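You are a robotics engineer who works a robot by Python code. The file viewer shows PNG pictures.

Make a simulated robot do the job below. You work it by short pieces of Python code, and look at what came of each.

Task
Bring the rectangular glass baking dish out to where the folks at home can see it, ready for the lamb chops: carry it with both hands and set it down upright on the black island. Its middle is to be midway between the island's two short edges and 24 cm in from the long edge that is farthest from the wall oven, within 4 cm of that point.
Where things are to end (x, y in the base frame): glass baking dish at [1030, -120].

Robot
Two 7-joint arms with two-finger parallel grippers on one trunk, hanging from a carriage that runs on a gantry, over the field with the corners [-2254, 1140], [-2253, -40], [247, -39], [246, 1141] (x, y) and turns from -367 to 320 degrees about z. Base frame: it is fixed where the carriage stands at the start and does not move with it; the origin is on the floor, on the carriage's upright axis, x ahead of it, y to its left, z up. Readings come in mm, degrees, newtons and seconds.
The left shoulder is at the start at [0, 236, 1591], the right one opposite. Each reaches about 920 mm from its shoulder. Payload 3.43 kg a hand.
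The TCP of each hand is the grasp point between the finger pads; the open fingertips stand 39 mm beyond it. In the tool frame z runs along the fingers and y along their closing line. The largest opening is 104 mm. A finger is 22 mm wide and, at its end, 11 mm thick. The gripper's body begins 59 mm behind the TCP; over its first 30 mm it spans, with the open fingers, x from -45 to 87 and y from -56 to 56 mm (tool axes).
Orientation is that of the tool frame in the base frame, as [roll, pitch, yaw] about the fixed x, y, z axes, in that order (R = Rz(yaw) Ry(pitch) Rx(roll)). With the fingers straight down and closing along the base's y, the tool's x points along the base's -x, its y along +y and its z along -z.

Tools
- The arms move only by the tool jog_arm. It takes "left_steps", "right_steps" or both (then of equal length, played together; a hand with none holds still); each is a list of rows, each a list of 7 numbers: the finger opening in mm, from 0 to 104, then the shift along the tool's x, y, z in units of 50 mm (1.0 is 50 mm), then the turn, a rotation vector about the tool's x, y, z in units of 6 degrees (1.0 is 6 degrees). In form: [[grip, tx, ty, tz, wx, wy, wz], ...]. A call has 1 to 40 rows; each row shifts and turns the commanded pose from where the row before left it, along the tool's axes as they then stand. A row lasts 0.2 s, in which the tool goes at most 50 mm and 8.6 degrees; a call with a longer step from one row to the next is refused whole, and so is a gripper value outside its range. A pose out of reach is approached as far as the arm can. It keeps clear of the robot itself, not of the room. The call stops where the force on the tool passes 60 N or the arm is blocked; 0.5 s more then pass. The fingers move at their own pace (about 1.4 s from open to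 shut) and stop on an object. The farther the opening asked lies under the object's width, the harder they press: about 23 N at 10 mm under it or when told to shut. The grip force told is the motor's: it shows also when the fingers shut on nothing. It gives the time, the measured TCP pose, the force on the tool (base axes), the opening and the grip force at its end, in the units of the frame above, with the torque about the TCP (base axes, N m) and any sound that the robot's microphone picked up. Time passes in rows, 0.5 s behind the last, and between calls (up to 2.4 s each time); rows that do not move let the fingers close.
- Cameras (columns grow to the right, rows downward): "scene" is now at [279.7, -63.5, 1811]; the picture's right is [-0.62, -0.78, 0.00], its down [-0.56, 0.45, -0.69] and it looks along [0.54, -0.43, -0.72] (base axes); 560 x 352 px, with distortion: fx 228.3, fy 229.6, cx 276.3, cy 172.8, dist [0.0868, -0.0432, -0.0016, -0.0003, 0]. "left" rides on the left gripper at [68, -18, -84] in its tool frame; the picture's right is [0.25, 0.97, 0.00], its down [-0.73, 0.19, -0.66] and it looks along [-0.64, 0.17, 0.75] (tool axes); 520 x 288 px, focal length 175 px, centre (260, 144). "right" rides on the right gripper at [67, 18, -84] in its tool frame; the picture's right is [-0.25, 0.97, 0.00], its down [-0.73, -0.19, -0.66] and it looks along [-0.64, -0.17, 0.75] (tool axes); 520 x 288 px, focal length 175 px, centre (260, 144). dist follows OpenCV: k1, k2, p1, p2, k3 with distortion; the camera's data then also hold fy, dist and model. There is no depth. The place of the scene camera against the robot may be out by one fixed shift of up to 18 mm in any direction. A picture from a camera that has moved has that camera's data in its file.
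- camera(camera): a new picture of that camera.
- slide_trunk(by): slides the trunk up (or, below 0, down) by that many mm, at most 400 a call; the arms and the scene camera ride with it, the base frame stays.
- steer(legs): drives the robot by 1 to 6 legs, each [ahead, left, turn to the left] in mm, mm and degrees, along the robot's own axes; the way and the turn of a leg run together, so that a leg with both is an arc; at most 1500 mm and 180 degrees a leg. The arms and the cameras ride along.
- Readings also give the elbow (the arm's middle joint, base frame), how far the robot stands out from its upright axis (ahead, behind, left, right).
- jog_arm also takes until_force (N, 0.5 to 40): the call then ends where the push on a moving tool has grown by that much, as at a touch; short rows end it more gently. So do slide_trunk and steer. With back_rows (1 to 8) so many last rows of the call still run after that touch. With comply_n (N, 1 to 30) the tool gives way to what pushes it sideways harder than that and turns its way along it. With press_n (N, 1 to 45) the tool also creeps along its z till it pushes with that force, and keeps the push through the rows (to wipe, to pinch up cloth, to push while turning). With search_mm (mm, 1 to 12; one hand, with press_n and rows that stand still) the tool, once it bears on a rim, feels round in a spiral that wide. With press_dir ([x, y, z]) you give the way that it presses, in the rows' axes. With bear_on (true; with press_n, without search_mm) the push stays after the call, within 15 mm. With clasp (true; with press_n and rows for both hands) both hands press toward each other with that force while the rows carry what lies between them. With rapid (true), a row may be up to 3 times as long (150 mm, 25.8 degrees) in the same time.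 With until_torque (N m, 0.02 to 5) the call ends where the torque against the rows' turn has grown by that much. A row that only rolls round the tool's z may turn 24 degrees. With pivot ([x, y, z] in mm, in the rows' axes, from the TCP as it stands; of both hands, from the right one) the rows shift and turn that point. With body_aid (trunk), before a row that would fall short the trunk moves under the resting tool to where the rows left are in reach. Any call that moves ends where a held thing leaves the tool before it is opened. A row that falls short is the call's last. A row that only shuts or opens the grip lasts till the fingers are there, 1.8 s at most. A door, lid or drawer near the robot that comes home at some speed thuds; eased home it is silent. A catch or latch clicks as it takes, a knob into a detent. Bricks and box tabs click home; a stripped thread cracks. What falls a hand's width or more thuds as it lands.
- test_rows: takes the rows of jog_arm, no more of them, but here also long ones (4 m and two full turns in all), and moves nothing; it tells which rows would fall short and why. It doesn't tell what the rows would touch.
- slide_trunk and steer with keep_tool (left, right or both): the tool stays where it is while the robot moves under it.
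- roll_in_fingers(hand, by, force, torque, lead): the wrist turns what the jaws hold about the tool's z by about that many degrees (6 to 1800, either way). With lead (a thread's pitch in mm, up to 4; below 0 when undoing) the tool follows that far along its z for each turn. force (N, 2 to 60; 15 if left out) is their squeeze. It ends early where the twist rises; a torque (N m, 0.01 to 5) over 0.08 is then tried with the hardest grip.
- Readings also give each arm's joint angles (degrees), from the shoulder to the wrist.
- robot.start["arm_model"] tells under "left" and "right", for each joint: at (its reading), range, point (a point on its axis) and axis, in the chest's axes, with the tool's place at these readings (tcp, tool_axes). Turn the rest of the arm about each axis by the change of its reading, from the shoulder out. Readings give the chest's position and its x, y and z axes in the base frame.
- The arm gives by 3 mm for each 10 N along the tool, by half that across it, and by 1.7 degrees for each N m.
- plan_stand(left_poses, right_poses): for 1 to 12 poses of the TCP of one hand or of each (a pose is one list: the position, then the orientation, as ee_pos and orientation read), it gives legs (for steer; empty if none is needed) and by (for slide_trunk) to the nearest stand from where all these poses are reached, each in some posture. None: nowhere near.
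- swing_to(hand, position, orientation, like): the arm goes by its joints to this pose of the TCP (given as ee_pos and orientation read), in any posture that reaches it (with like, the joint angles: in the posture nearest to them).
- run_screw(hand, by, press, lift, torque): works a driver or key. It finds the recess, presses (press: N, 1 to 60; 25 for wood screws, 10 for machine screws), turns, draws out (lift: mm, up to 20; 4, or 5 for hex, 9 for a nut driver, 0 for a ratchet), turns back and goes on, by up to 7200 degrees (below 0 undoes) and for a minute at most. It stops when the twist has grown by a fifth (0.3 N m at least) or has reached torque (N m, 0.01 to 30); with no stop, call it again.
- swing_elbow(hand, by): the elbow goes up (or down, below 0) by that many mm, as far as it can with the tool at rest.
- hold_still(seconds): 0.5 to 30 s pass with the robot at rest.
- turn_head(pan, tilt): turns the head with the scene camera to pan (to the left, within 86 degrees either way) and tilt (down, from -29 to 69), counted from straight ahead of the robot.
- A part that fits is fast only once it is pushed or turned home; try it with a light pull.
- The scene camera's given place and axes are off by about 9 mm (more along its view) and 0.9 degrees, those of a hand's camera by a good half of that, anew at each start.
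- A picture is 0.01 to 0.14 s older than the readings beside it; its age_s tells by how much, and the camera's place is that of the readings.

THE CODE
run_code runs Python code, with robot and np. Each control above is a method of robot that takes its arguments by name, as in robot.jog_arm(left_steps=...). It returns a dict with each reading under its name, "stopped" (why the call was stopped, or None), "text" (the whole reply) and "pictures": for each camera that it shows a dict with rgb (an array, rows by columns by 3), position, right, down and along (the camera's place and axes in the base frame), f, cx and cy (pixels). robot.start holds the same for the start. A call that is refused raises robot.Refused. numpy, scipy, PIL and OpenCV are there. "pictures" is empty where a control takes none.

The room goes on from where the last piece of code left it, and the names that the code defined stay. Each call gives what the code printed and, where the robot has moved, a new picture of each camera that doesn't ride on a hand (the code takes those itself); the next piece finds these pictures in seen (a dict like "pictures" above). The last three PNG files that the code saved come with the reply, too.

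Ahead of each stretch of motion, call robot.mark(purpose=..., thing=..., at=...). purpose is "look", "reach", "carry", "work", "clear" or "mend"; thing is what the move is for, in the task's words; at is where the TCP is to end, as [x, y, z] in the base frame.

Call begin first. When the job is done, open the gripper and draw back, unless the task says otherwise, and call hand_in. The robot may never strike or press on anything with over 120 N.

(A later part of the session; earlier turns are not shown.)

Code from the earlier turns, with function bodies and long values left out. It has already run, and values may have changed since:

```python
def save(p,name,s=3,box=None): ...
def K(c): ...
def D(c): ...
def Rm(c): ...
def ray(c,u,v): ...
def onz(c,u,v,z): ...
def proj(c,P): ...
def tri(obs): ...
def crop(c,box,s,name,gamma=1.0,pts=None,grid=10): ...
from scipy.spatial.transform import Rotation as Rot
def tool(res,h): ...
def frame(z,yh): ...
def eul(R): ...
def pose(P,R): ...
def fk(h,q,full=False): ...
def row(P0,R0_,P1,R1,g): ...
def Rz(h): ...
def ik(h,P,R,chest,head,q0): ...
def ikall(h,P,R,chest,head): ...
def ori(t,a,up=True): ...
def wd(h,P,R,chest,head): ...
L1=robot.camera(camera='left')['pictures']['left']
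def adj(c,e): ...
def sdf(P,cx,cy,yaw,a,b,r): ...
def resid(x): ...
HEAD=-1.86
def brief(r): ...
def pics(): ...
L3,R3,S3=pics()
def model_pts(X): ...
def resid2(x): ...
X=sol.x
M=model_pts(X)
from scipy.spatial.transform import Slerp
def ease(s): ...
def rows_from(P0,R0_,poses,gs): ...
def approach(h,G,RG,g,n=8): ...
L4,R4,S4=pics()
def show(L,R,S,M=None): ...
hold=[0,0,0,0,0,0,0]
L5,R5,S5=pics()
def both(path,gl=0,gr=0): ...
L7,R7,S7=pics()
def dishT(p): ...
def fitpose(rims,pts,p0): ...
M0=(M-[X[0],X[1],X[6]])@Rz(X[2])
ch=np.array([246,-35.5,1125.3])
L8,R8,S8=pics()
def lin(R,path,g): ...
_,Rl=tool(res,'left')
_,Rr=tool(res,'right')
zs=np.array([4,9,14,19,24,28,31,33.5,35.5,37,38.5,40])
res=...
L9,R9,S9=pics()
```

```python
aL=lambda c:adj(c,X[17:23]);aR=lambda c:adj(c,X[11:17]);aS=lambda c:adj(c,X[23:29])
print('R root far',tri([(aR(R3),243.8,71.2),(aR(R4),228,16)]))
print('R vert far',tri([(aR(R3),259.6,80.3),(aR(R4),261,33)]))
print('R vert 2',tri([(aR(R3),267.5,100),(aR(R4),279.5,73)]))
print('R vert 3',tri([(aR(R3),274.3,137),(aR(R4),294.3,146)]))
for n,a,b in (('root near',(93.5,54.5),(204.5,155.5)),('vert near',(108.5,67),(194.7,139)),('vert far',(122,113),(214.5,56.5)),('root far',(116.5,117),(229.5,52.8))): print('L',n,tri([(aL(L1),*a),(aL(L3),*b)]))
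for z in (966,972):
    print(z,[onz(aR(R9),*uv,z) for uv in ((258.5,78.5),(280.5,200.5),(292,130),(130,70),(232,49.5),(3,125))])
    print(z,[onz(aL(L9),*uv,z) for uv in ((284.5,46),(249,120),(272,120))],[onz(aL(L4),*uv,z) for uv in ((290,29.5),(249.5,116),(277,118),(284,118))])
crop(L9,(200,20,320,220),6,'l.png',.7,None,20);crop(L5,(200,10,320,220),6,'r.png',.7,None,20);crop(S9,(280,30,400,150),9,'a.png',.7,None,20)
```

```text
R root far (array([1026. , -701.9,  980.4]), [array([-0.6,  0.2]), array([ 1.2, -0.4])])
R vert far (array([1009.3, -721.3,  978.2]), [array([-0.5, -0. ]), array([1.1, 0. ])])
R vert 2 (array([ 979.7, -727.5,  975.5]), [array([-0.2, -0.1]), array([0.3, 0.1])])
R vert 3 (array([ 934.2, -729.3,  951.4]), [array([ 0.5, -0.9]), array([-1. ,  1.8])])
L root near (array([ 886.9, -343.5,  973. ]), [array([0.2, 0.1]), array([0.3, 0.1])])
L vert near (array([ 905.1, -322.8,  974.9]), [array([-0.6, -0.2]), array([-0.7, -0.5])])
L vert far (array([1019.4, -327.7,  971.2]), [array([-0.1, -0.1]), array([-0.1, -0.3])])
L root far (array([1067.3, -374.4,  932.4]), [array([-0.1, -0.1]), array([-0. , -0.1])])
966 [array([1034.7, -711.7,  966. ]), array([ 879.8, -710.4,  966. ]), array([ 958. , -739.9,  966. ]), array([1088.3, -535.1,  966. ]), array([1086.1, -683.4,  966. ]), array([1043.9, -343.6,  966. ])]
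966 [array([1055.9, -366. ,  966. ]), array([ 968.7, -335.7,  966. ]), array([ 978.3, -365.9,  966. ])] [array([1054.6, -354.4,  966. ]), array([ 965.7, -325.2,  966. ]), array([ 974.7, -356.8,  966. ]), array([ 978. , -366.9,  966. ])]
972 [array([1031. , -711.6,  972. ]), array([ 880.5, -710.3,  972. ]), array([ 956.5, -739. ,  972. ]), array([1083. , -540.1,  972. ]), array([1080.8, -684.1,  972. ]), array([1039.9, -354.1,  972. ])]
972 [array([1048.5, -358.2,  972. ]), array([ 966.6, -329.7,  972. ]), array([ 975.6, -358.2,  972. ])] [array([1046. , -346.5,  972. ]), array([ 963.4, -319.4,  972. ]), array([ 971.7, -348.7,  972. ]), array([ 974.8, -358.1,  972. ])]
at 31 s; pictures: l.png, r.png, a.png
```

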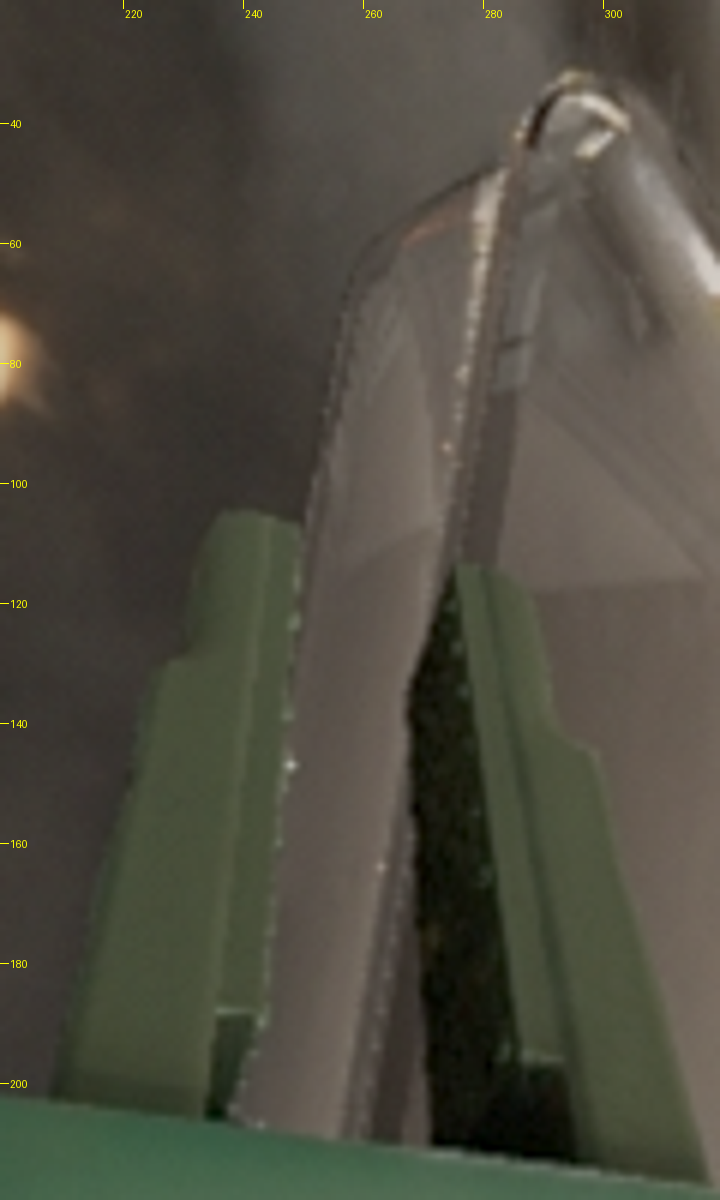

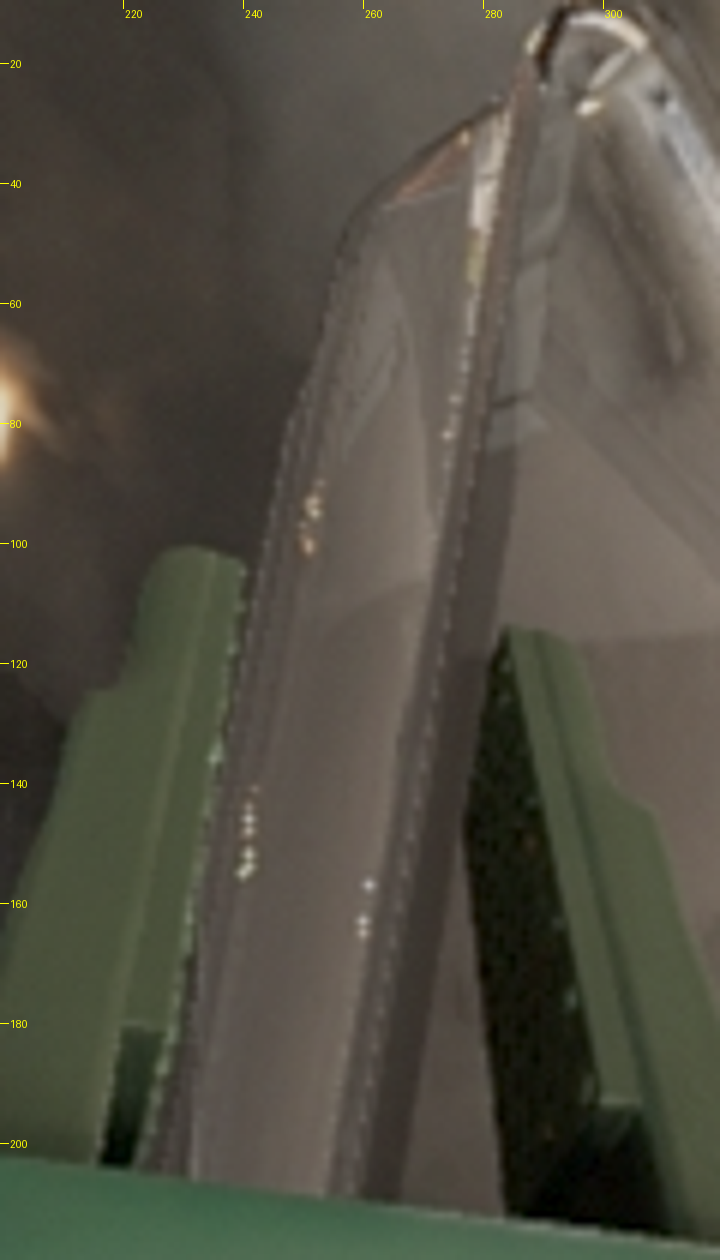

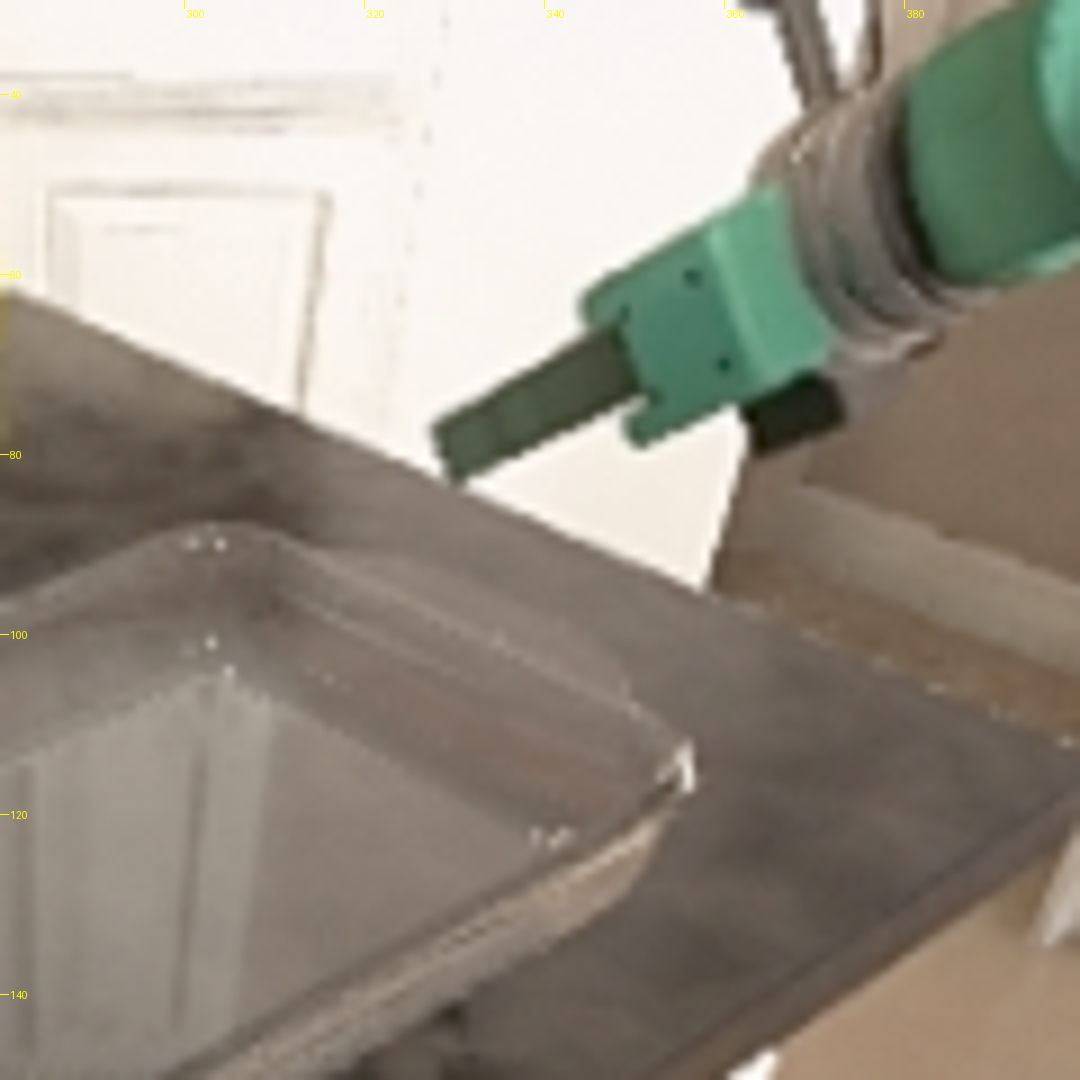

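```python
def cradle(C,R,s_low,w):
    n=R[:,1]*np.sign(R[2,1]);return np.array(C,float)+n*w/2-s_low*R[:,2]
RL2=ori(25,34);GL2=cradle([949,-328.5,963],RL2,-12,28)
ch=np.array(res['chest position']);print(GL2,wd('left',GL2,RL2,ch,HEAD))
P0,R0_=tool(res,'left');sl=Slerp([0,1],Rot.from_matrix([R0_,RL2]))
rows=[[48,0,0,0,0,0,0]]+rows_from(P0,R0_,[(P0+(GL2-P0)*ease(s),sl(ease(s)).as_matrix()) for s in (.25,.5,.75,1)],[48]*4)
t=robot.test_rows(left_steps=rows)['text'];print(t)
if t.startswith('every'):
    robot.mark(purpose='mend',thing='glass baking dish',at=[float(v) for v in GL2])
    res=robot.jog_arm(left_steps=rows);brief(res)
    M=M0@Rz(-.7).T+[958,-533,971]
    L10,R10,S10=pics();show(L10,R10,S10,M)
```

```text
[ 958.  -343.5  968.7] 699.5928787924457
every row is in reach
stopped None clock 33.3
left [960.4, -343.4, 970.1] [119.4, -29.1, 41.1] F [0.0, -0.4, 0.2] M [-0.02, -0.02, 0.0] g 47.7 0.1 q [-36.9, 75.6, -11.9, 34.3, 1.4, -39.2, -103.0]
right [928.9, -703.5, 1069.7] [170.3, -51.3, 7.5] F [0.5, 0.1, 0.5] M [-0.03, 0.02, 0.02] g 49.9 0.2 q [36.8, 72.3, -1.6, 47.2, 52.7, -86.9, 166.7]
chest [245.6, -36.2, 1125.1] [245.3, -35.4, -1.8]
at 33 s; pictures: scene, l.png, r.png, a.png
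```

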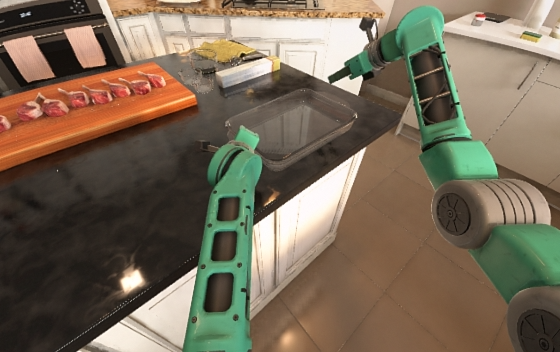

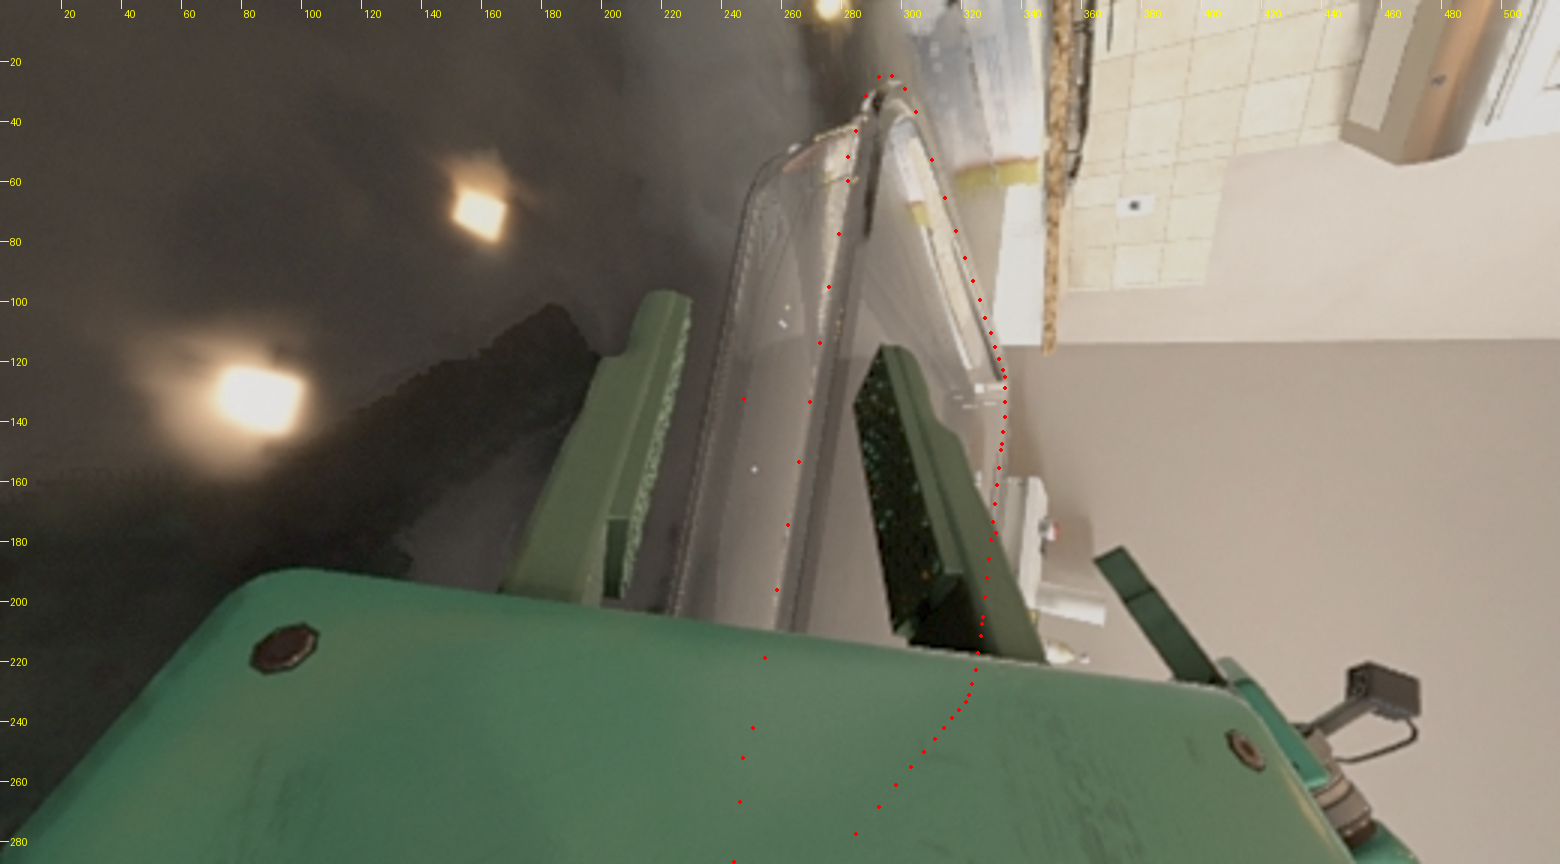

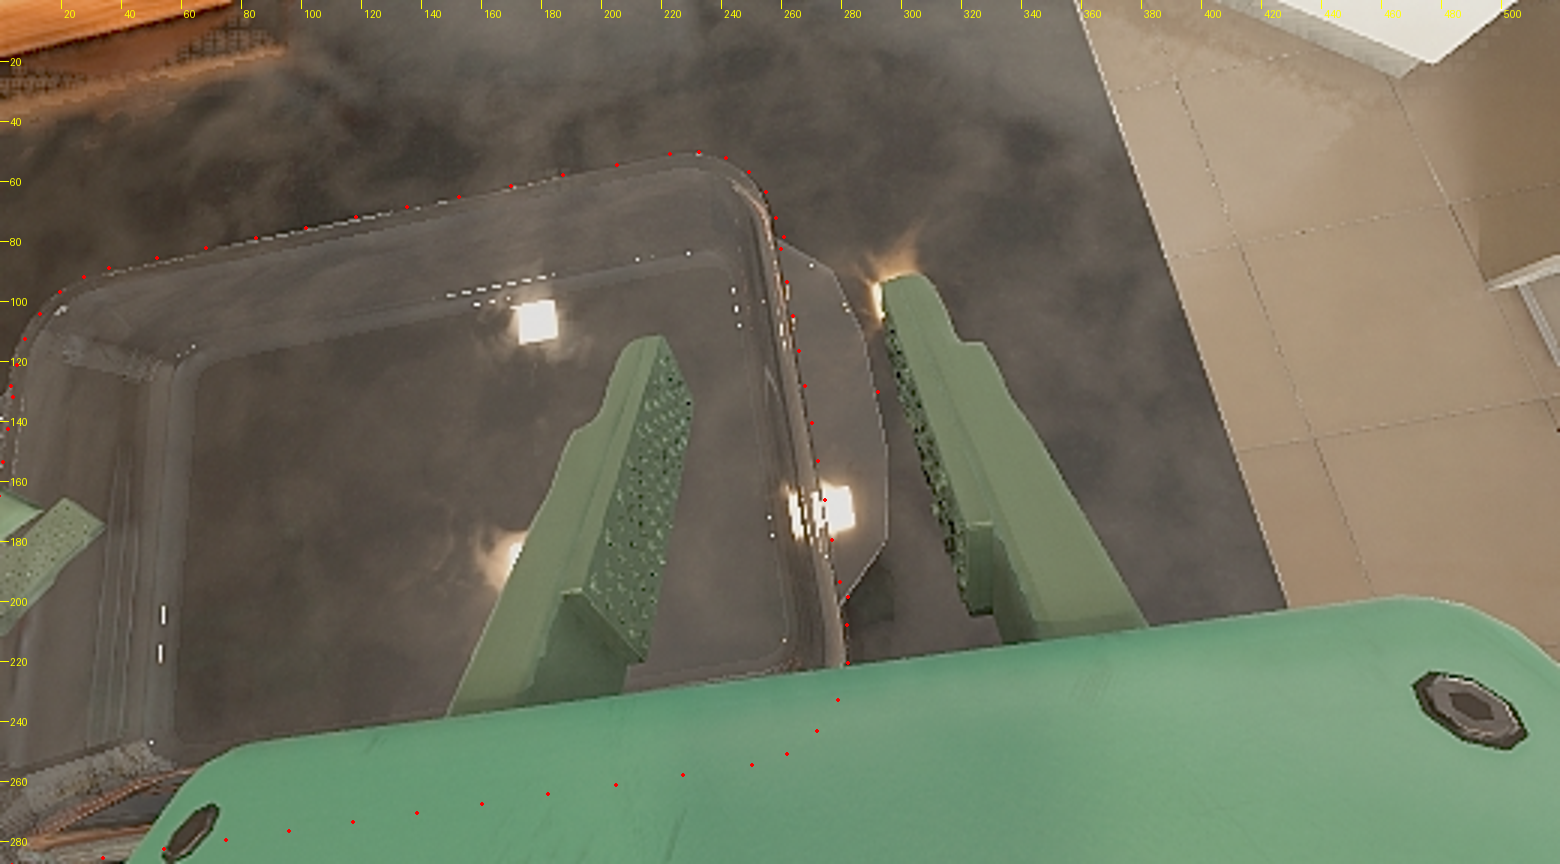

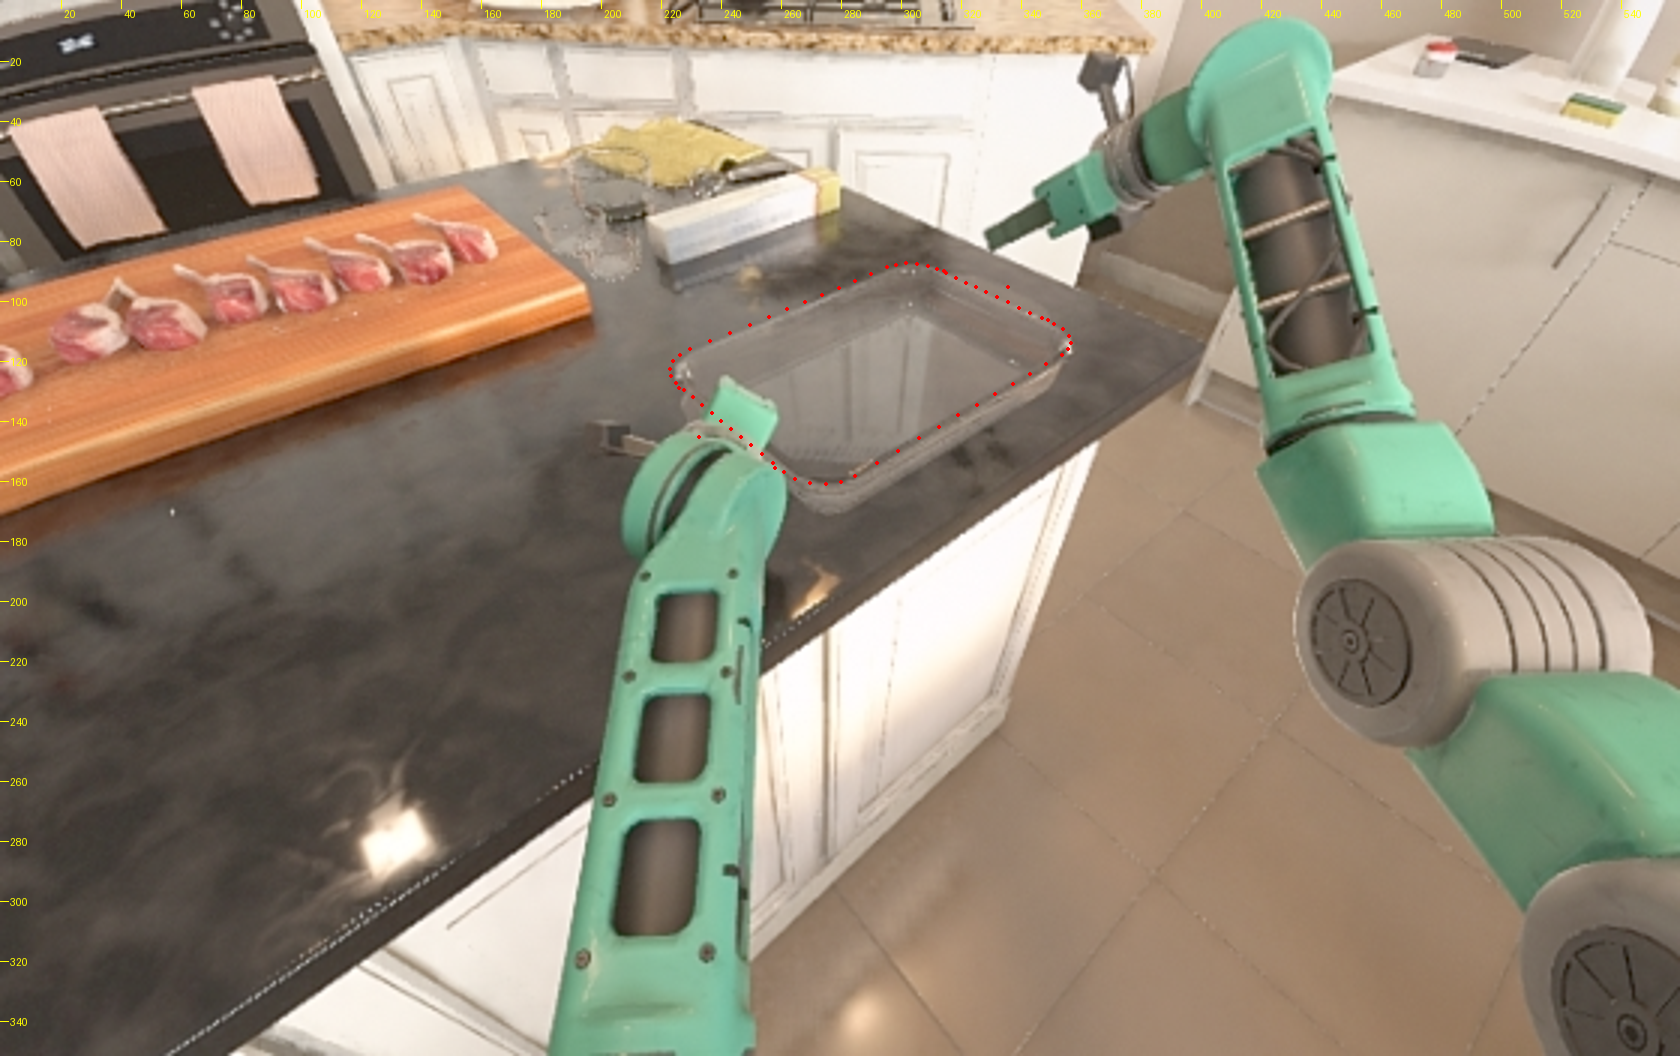

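```python
PLn,RLn=tool(res,'left')
RR2=ori(25,-25)
for slide in (35,42,50):
    GR2=cradle([944,-739+slide,963],RR2,-10,31)
    for hd in (3,4.5,6):
        print(slide,hd,[(round(wd('left',PLn+[0,slide,0],RLn,c,hd)),round(wd('right',GR2,RR2,c,hd))) for c in ([246,-35.5,1125],[246.5,-38.5,1125],[246.5,-38.5,1065])])
print(GR2)
c=[246.5,-38.5,1065];hd=5
print([q.round() for q in ikall('right',GR2,RR2,c,hd)])
for cy in (-38,60,120):
  for dz in (0,45):
    d=np.array([72,363,dz]);c=[246.5,cy,1065]
    print(cy,dz,round(wd('right',GR2+d,RR2,c,hd)),[q.round() for q in ikall('right',GR2+d,RR2,c,hd)],round(wd('left',PLn+d+[0,50,0],RLn,c,hd)),ik('left',PLn+d+[0,50,0],RLn,c,hd,res['left_joint angles'])[0].round())
```

```text
35 3 [(696, 722), (694, 720), (691, 717)]
35 4.5 [(701, 718), (699, 716), (696, 713)]
35 6 [(706, 714), (703, 712), (701, 709)]
42 3 [(692, 718), (690, 715), (687, 712)]
42 4.5 [(697, 714), (695, 711), (692, 708)]
42 6 [(702, 710), (700, 707), (697, 704)]
50 3 [(688, 712), (685, 710), (683, 707)]
50 4.5 [(692, 708), (690, 706), (687, 703)]
50 6 [(697, 704), (695, 702), (692, 699)]
[ 952.2 -673.7  969.2]
[array([  48.,   79.,   -5.,   27., -146.,   90.,  -49.]), array([ 48.,  92.,  -5.,   2.,  88., -83., 171.])]
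-38 0 593 [array([  17.,   29.,   45.,   44., -164.,   75.,   -9.]), array([  17.,   50.,   -5.,   80.,   59.,  -82., -140.])] 645 [  -7.   60.   -5.   62.   53.  -72. -135.]
-38 45 595 [array([  17.,   30.,   59.,   29., -164.,   75.,   -9.]), array([  17.,   54.,   -5.,   80.,   60.,  -87., -136.])] 647 [  -7.   64.   -5.   62.   53.  -76. -131.]
60 0 620 [array([  26.,   55.,   -5.,   72., -161.,   85.,  -17.]), array([  26.,   55.,   -5.,   72.,   68.,  -85., -148.])] 656 [ -15.   62.   -5.   58.   43.  -65. -130.]
60 45 622 [array([  26.,   59.,   -5.,   71., -164.,   88.,  -15.]), array([  26.,   59.,   -5.,   71.,   68.,  -88., -144.])] 657 [ -15.   67.   -5.   57.   44.  -69. -127.]
120 0 644 [array([  31.,   59.,   -5.,   63., -157.,   85.,  -23.]), array([  31.,   59.,   -5.,   63.,   72.,  -85., -154.])] 669 [ -20.   66.   -5.   52.   37.  -60. -128.]
120 45 645 [array([  31.,   64.,   -5.,   63., -159.,   88.,  -21.]), array([  31.,   64.,   -5.,   63.,   73.,  -88., -150.])] 671 [ -20.   70.   -5.   51.   37.  -64. -125.]
at 33 s; pictures: none, as the robot has not moved
```

```python
robot.mark(purpose='mend',thing='glass baking dish',at=[float(v) for v in PLn+[-4,55,0]])
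res=robot.jog_arm(left_steps=[hold]*3);brief(res);print(res.get('left_mean force'))
if 20<res['left_grip_width']<36:
    res=robot.jog_arm(left_steps=lin(RLn,[np.array([-4,55,0])*ease(s) for s in np.arange(1,8)/7],0));brief(res)
M=M0@Rz(-.3).T+[956,-478,971]
L11,R11,S11=pics();show(L11,R11,S11,M)
```

```text
stopped None clock 34.6
left [958.1, -344.7, 974.4] [118.4, -28.9, 41.4] F [0.5, -5.1, 3.3] M [-0.25, -0.14, -0.1] g 28.0 23.2 q [-36.9, 75.5, -11.9, 34.3, 1.7, -38.2, -103.5]
right [929.0, -706.5, 1070.1] [170.3, -51.3, 7.5] F [-0.1, 0.2, 0.5] M [0.0, 0.04, 0.01] g 49.9 0.0 q [36.8, 72.3, -1.6, 47.2, 52.7, -86.9, 166.7]
chest [246.4, -36.2, 1125.9] [245.3, -35.5, -1.8]
[0.87, -2.75, 1.56]
stopped None clock 36.3
left [953.3, -290.7, 973.4] [118.2, -28.5, 41.2] F [-1.0, -6.5, 2.2] M [-0.55, -0.08, -0.1] g 27.6 22.7 q [-33.3, 59.2, -6.3, 55.9, 12.3, -50.6, -107.3]
right [929.1, -705.2, 1070.5] [170.2, -51.3, 7.5] F [0.2, -0.4, -0.5] M [0.03, 0.0, 0.0] g 49.9 0.0 q [36.8, 72.3, -1.6, 47.1, 52.7, -86.9, 166.7]
chest [246.1, -36.7, 1125.9] [245.3, -35.5, -1.8]
at 36 s; pictures: scene, l.png, r.png, a.png
```

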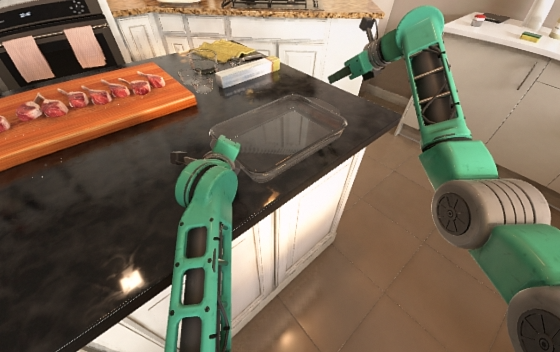

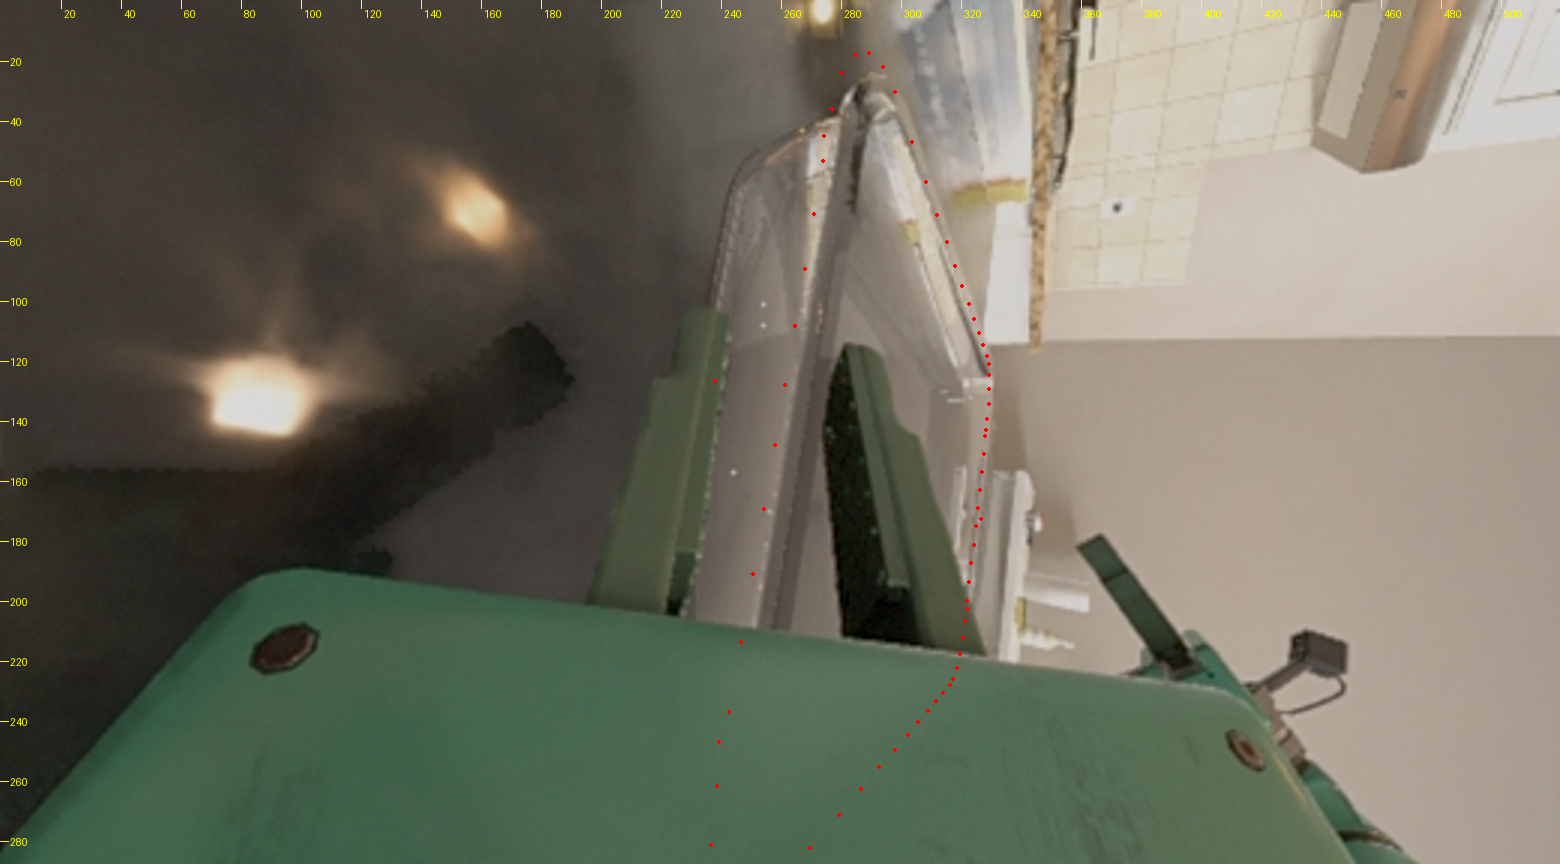

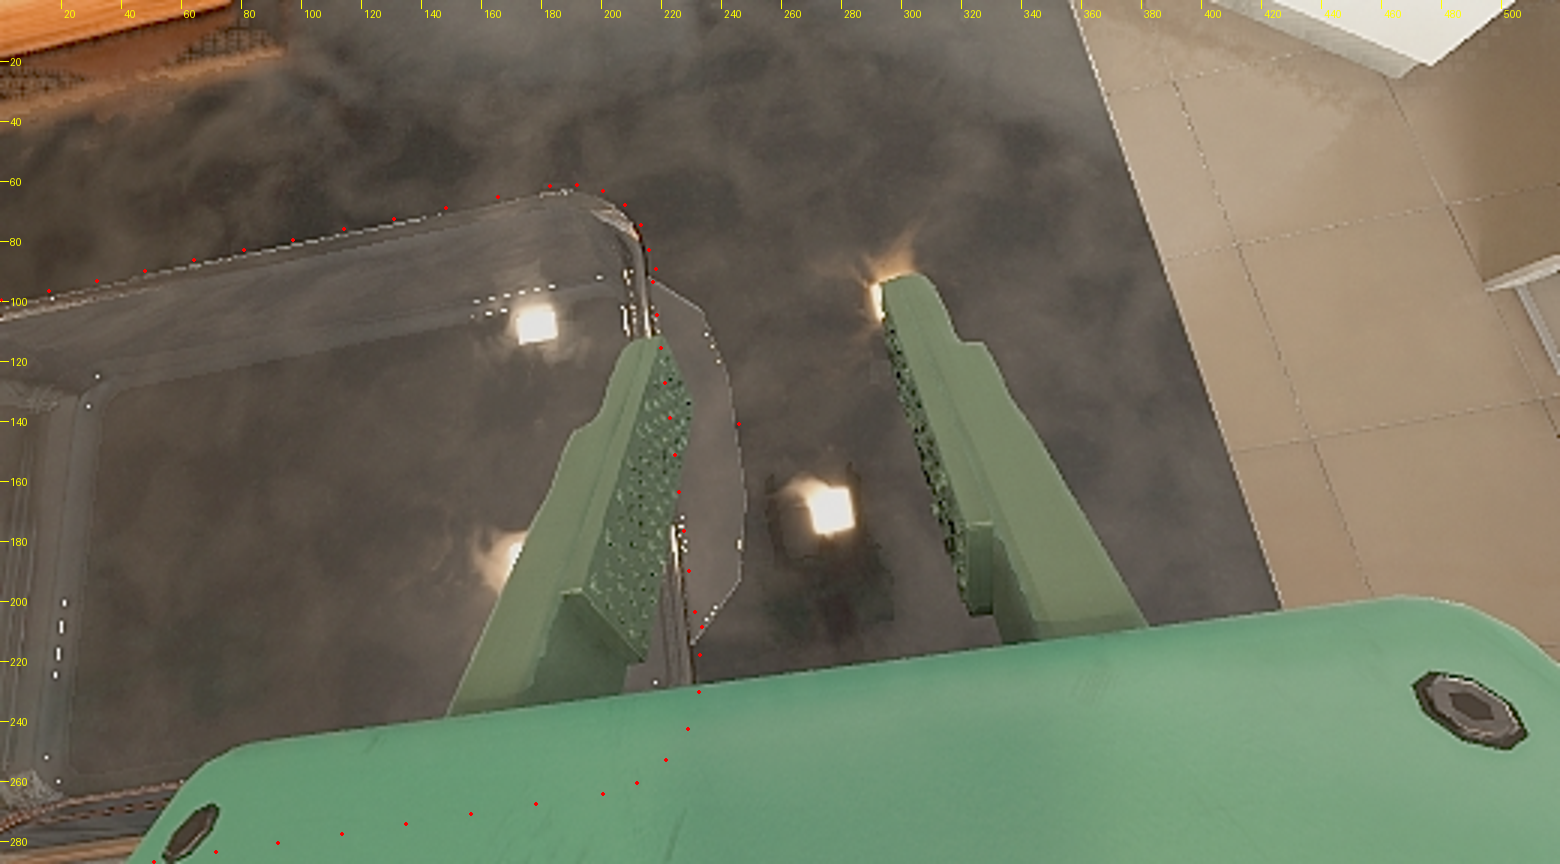

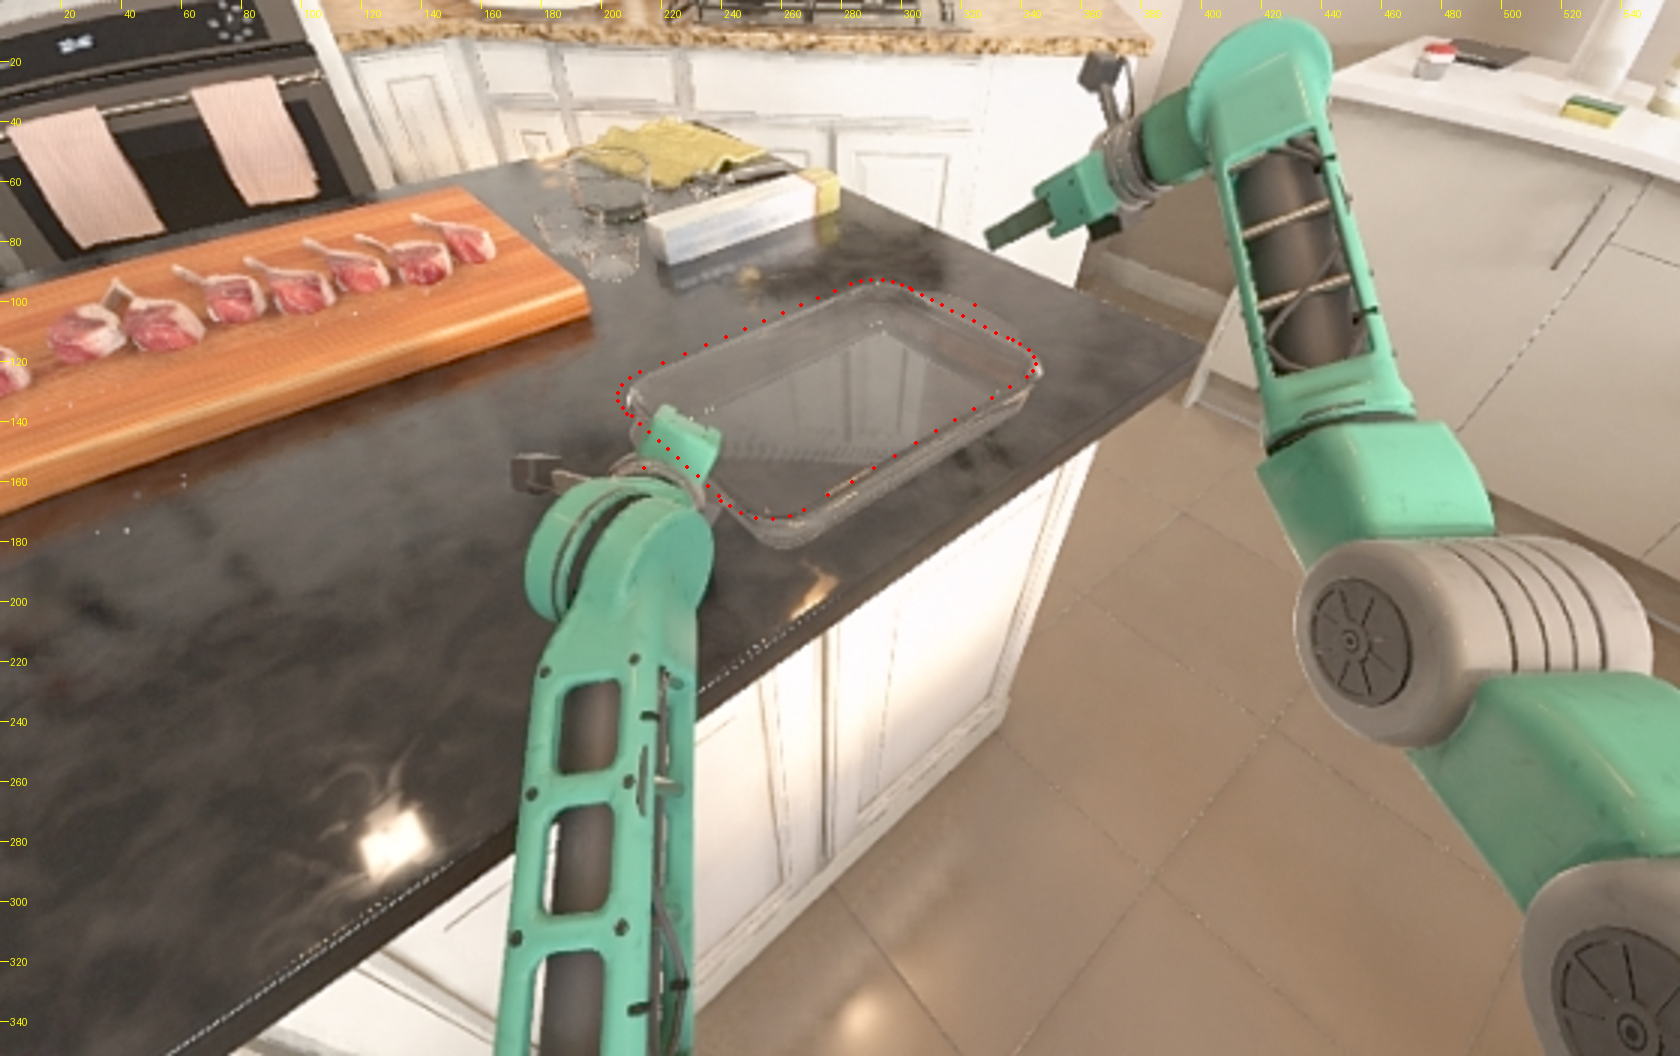

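```python
print([onz(aR(R11),*uv,971) for uv in ((216,92),(230.5,214),(245,141),(100,80.5),(186,63))])
RR2=ori(25,-24);GR2=cradle([939,-683,964.5],RR2,-11,32)
c=np.array([246.3,-38,1125.6]);HD2=6.0
PLn,RLn=tool(res,'left')
print(GR2,wd('right',GR2,RR2,c,HD2),wd('left',PLn,RLn,c,HD2))
PR2=GR2-65*RR2[:,2]+[0,0,40]
B=Rz(HEAD-HD2);ch=np.array(res['chest position'])
Psw=B@(PR2-c)+ch;Rsw=B@RR2
q0=np.array(res['right_joint angles']);q1,e=ik('right',Psw,Rsw,ch,HEAD,[48,79,-5,27,-146,90,-49]);print(Psw,q1,e,wd('right',PR2,RR2,c,HD2))
print(np.array([Rz(HEAD)@fk('right',q0+(q1-q0)*s)[0]+ch for s in np.linspace(0,1,11)]))
```

```text
[array([1026. , -655.4,  971. ]), array([ 875.5, -653.6,  971. ]), array([ 955. , -682.6,  971. ]), array([1078.6, -495.1,  971. ]), array([1077.4, -619.7,  971. ])]
[ 948.1 -666.9  970.4] 691.2197463378518 686.887382031079
[ 798.7 -772.  1038.1] [  54.1   65.9   -5.    52.4 -151.9  102.5  -46.8] 3.4730392289312124e-13 667.8381588978898
[[ 929.9 -704.7 1069.2]
 [ 915.4 -792.1 1089.5]
 [ 887.2 -862.6 1130.4]
 [ 856.8 -903.2 1184.5]
 [ 836.1 -909.8 1237.3]
 [ 831.5 -888.3 1272. ]
 [ 840.5 -852.  1275.5]
 [ 853.  -815.3 1244. ]
 [ 855.5 -788.7 1183.8]
 [ 838.  -775.4 1109.6]
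 [ 798.7 -772.  1038.1]]
at 36 s; pictures: none, as the robot has not moved
```

```python
robot.mark(purpose='reach',thing='glass baking dish',at=[float(v) for v in GR2])
res=robot.swing_to(hand='right',position=[float(v) for v in Psw],orientation=[float(v) for v in eul(Rsw)],like=[float(v) for v in q1]);brief(res)
if res['stopped'] is None:
    res=robot.steer(legs=[[0.5,-2.5,8.0]],keep_tool='left');brief(res)
M=M0@Rz(-.4).T+[953,-477,971]
L12,R12,S12=pics();show(L12,R12,S12,M)
```

```text
stopped None clock 42.5
left [953.7, -290.7, 972.9] [118.2, -28.5, 41.1] F [-1.3, -5.7, 2.0] M [-0.46, -0.15, -0.11] g 27.6 23.1 q [-33.3, 59.9, -7.7, 56.9, 12.4, -50.8, -107.4]
right [798.6, -771.8, 1038.0] [-122.9, -38.8, -51.8] F [0.6, 0.0, 0.2] M [0.01, 0.04, -0.01] g 49.9 0.0 q [54.2, 63.5, 0.8, 48.6, -151.8, 102.3, -47.3]
chest [246.5, -36.0, 1124.1] [245.3, -35.4, -1.8]
stopped None clock 44.5
left [954.2, -289.7, 974.2] [117.8, -28.7, 41.5] F [-0.3, -3.2, 2.8] M [-0.52, -0.11, -0.22] g 27.6 22.9 q [-39.6, 68.6, -9.4, 43.5, 12.3, -42.9, -112.0]
right [896.4, -687.1, 1037.2] [-122.8, -38.8, -43.8] F [0.7, -0.1, -0.4] M [-0.03, -0.02, -0.01] g 49.9 0.0 q [54.2, 63.5, 0.8, 48.6, -151.8, 102.3, -47.3]
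chest [246.7, -35.7, 1124.1] [246.8, -36.3, 6.2]
at 44 s; pictures: scene, l.png, r.png, a.png
```

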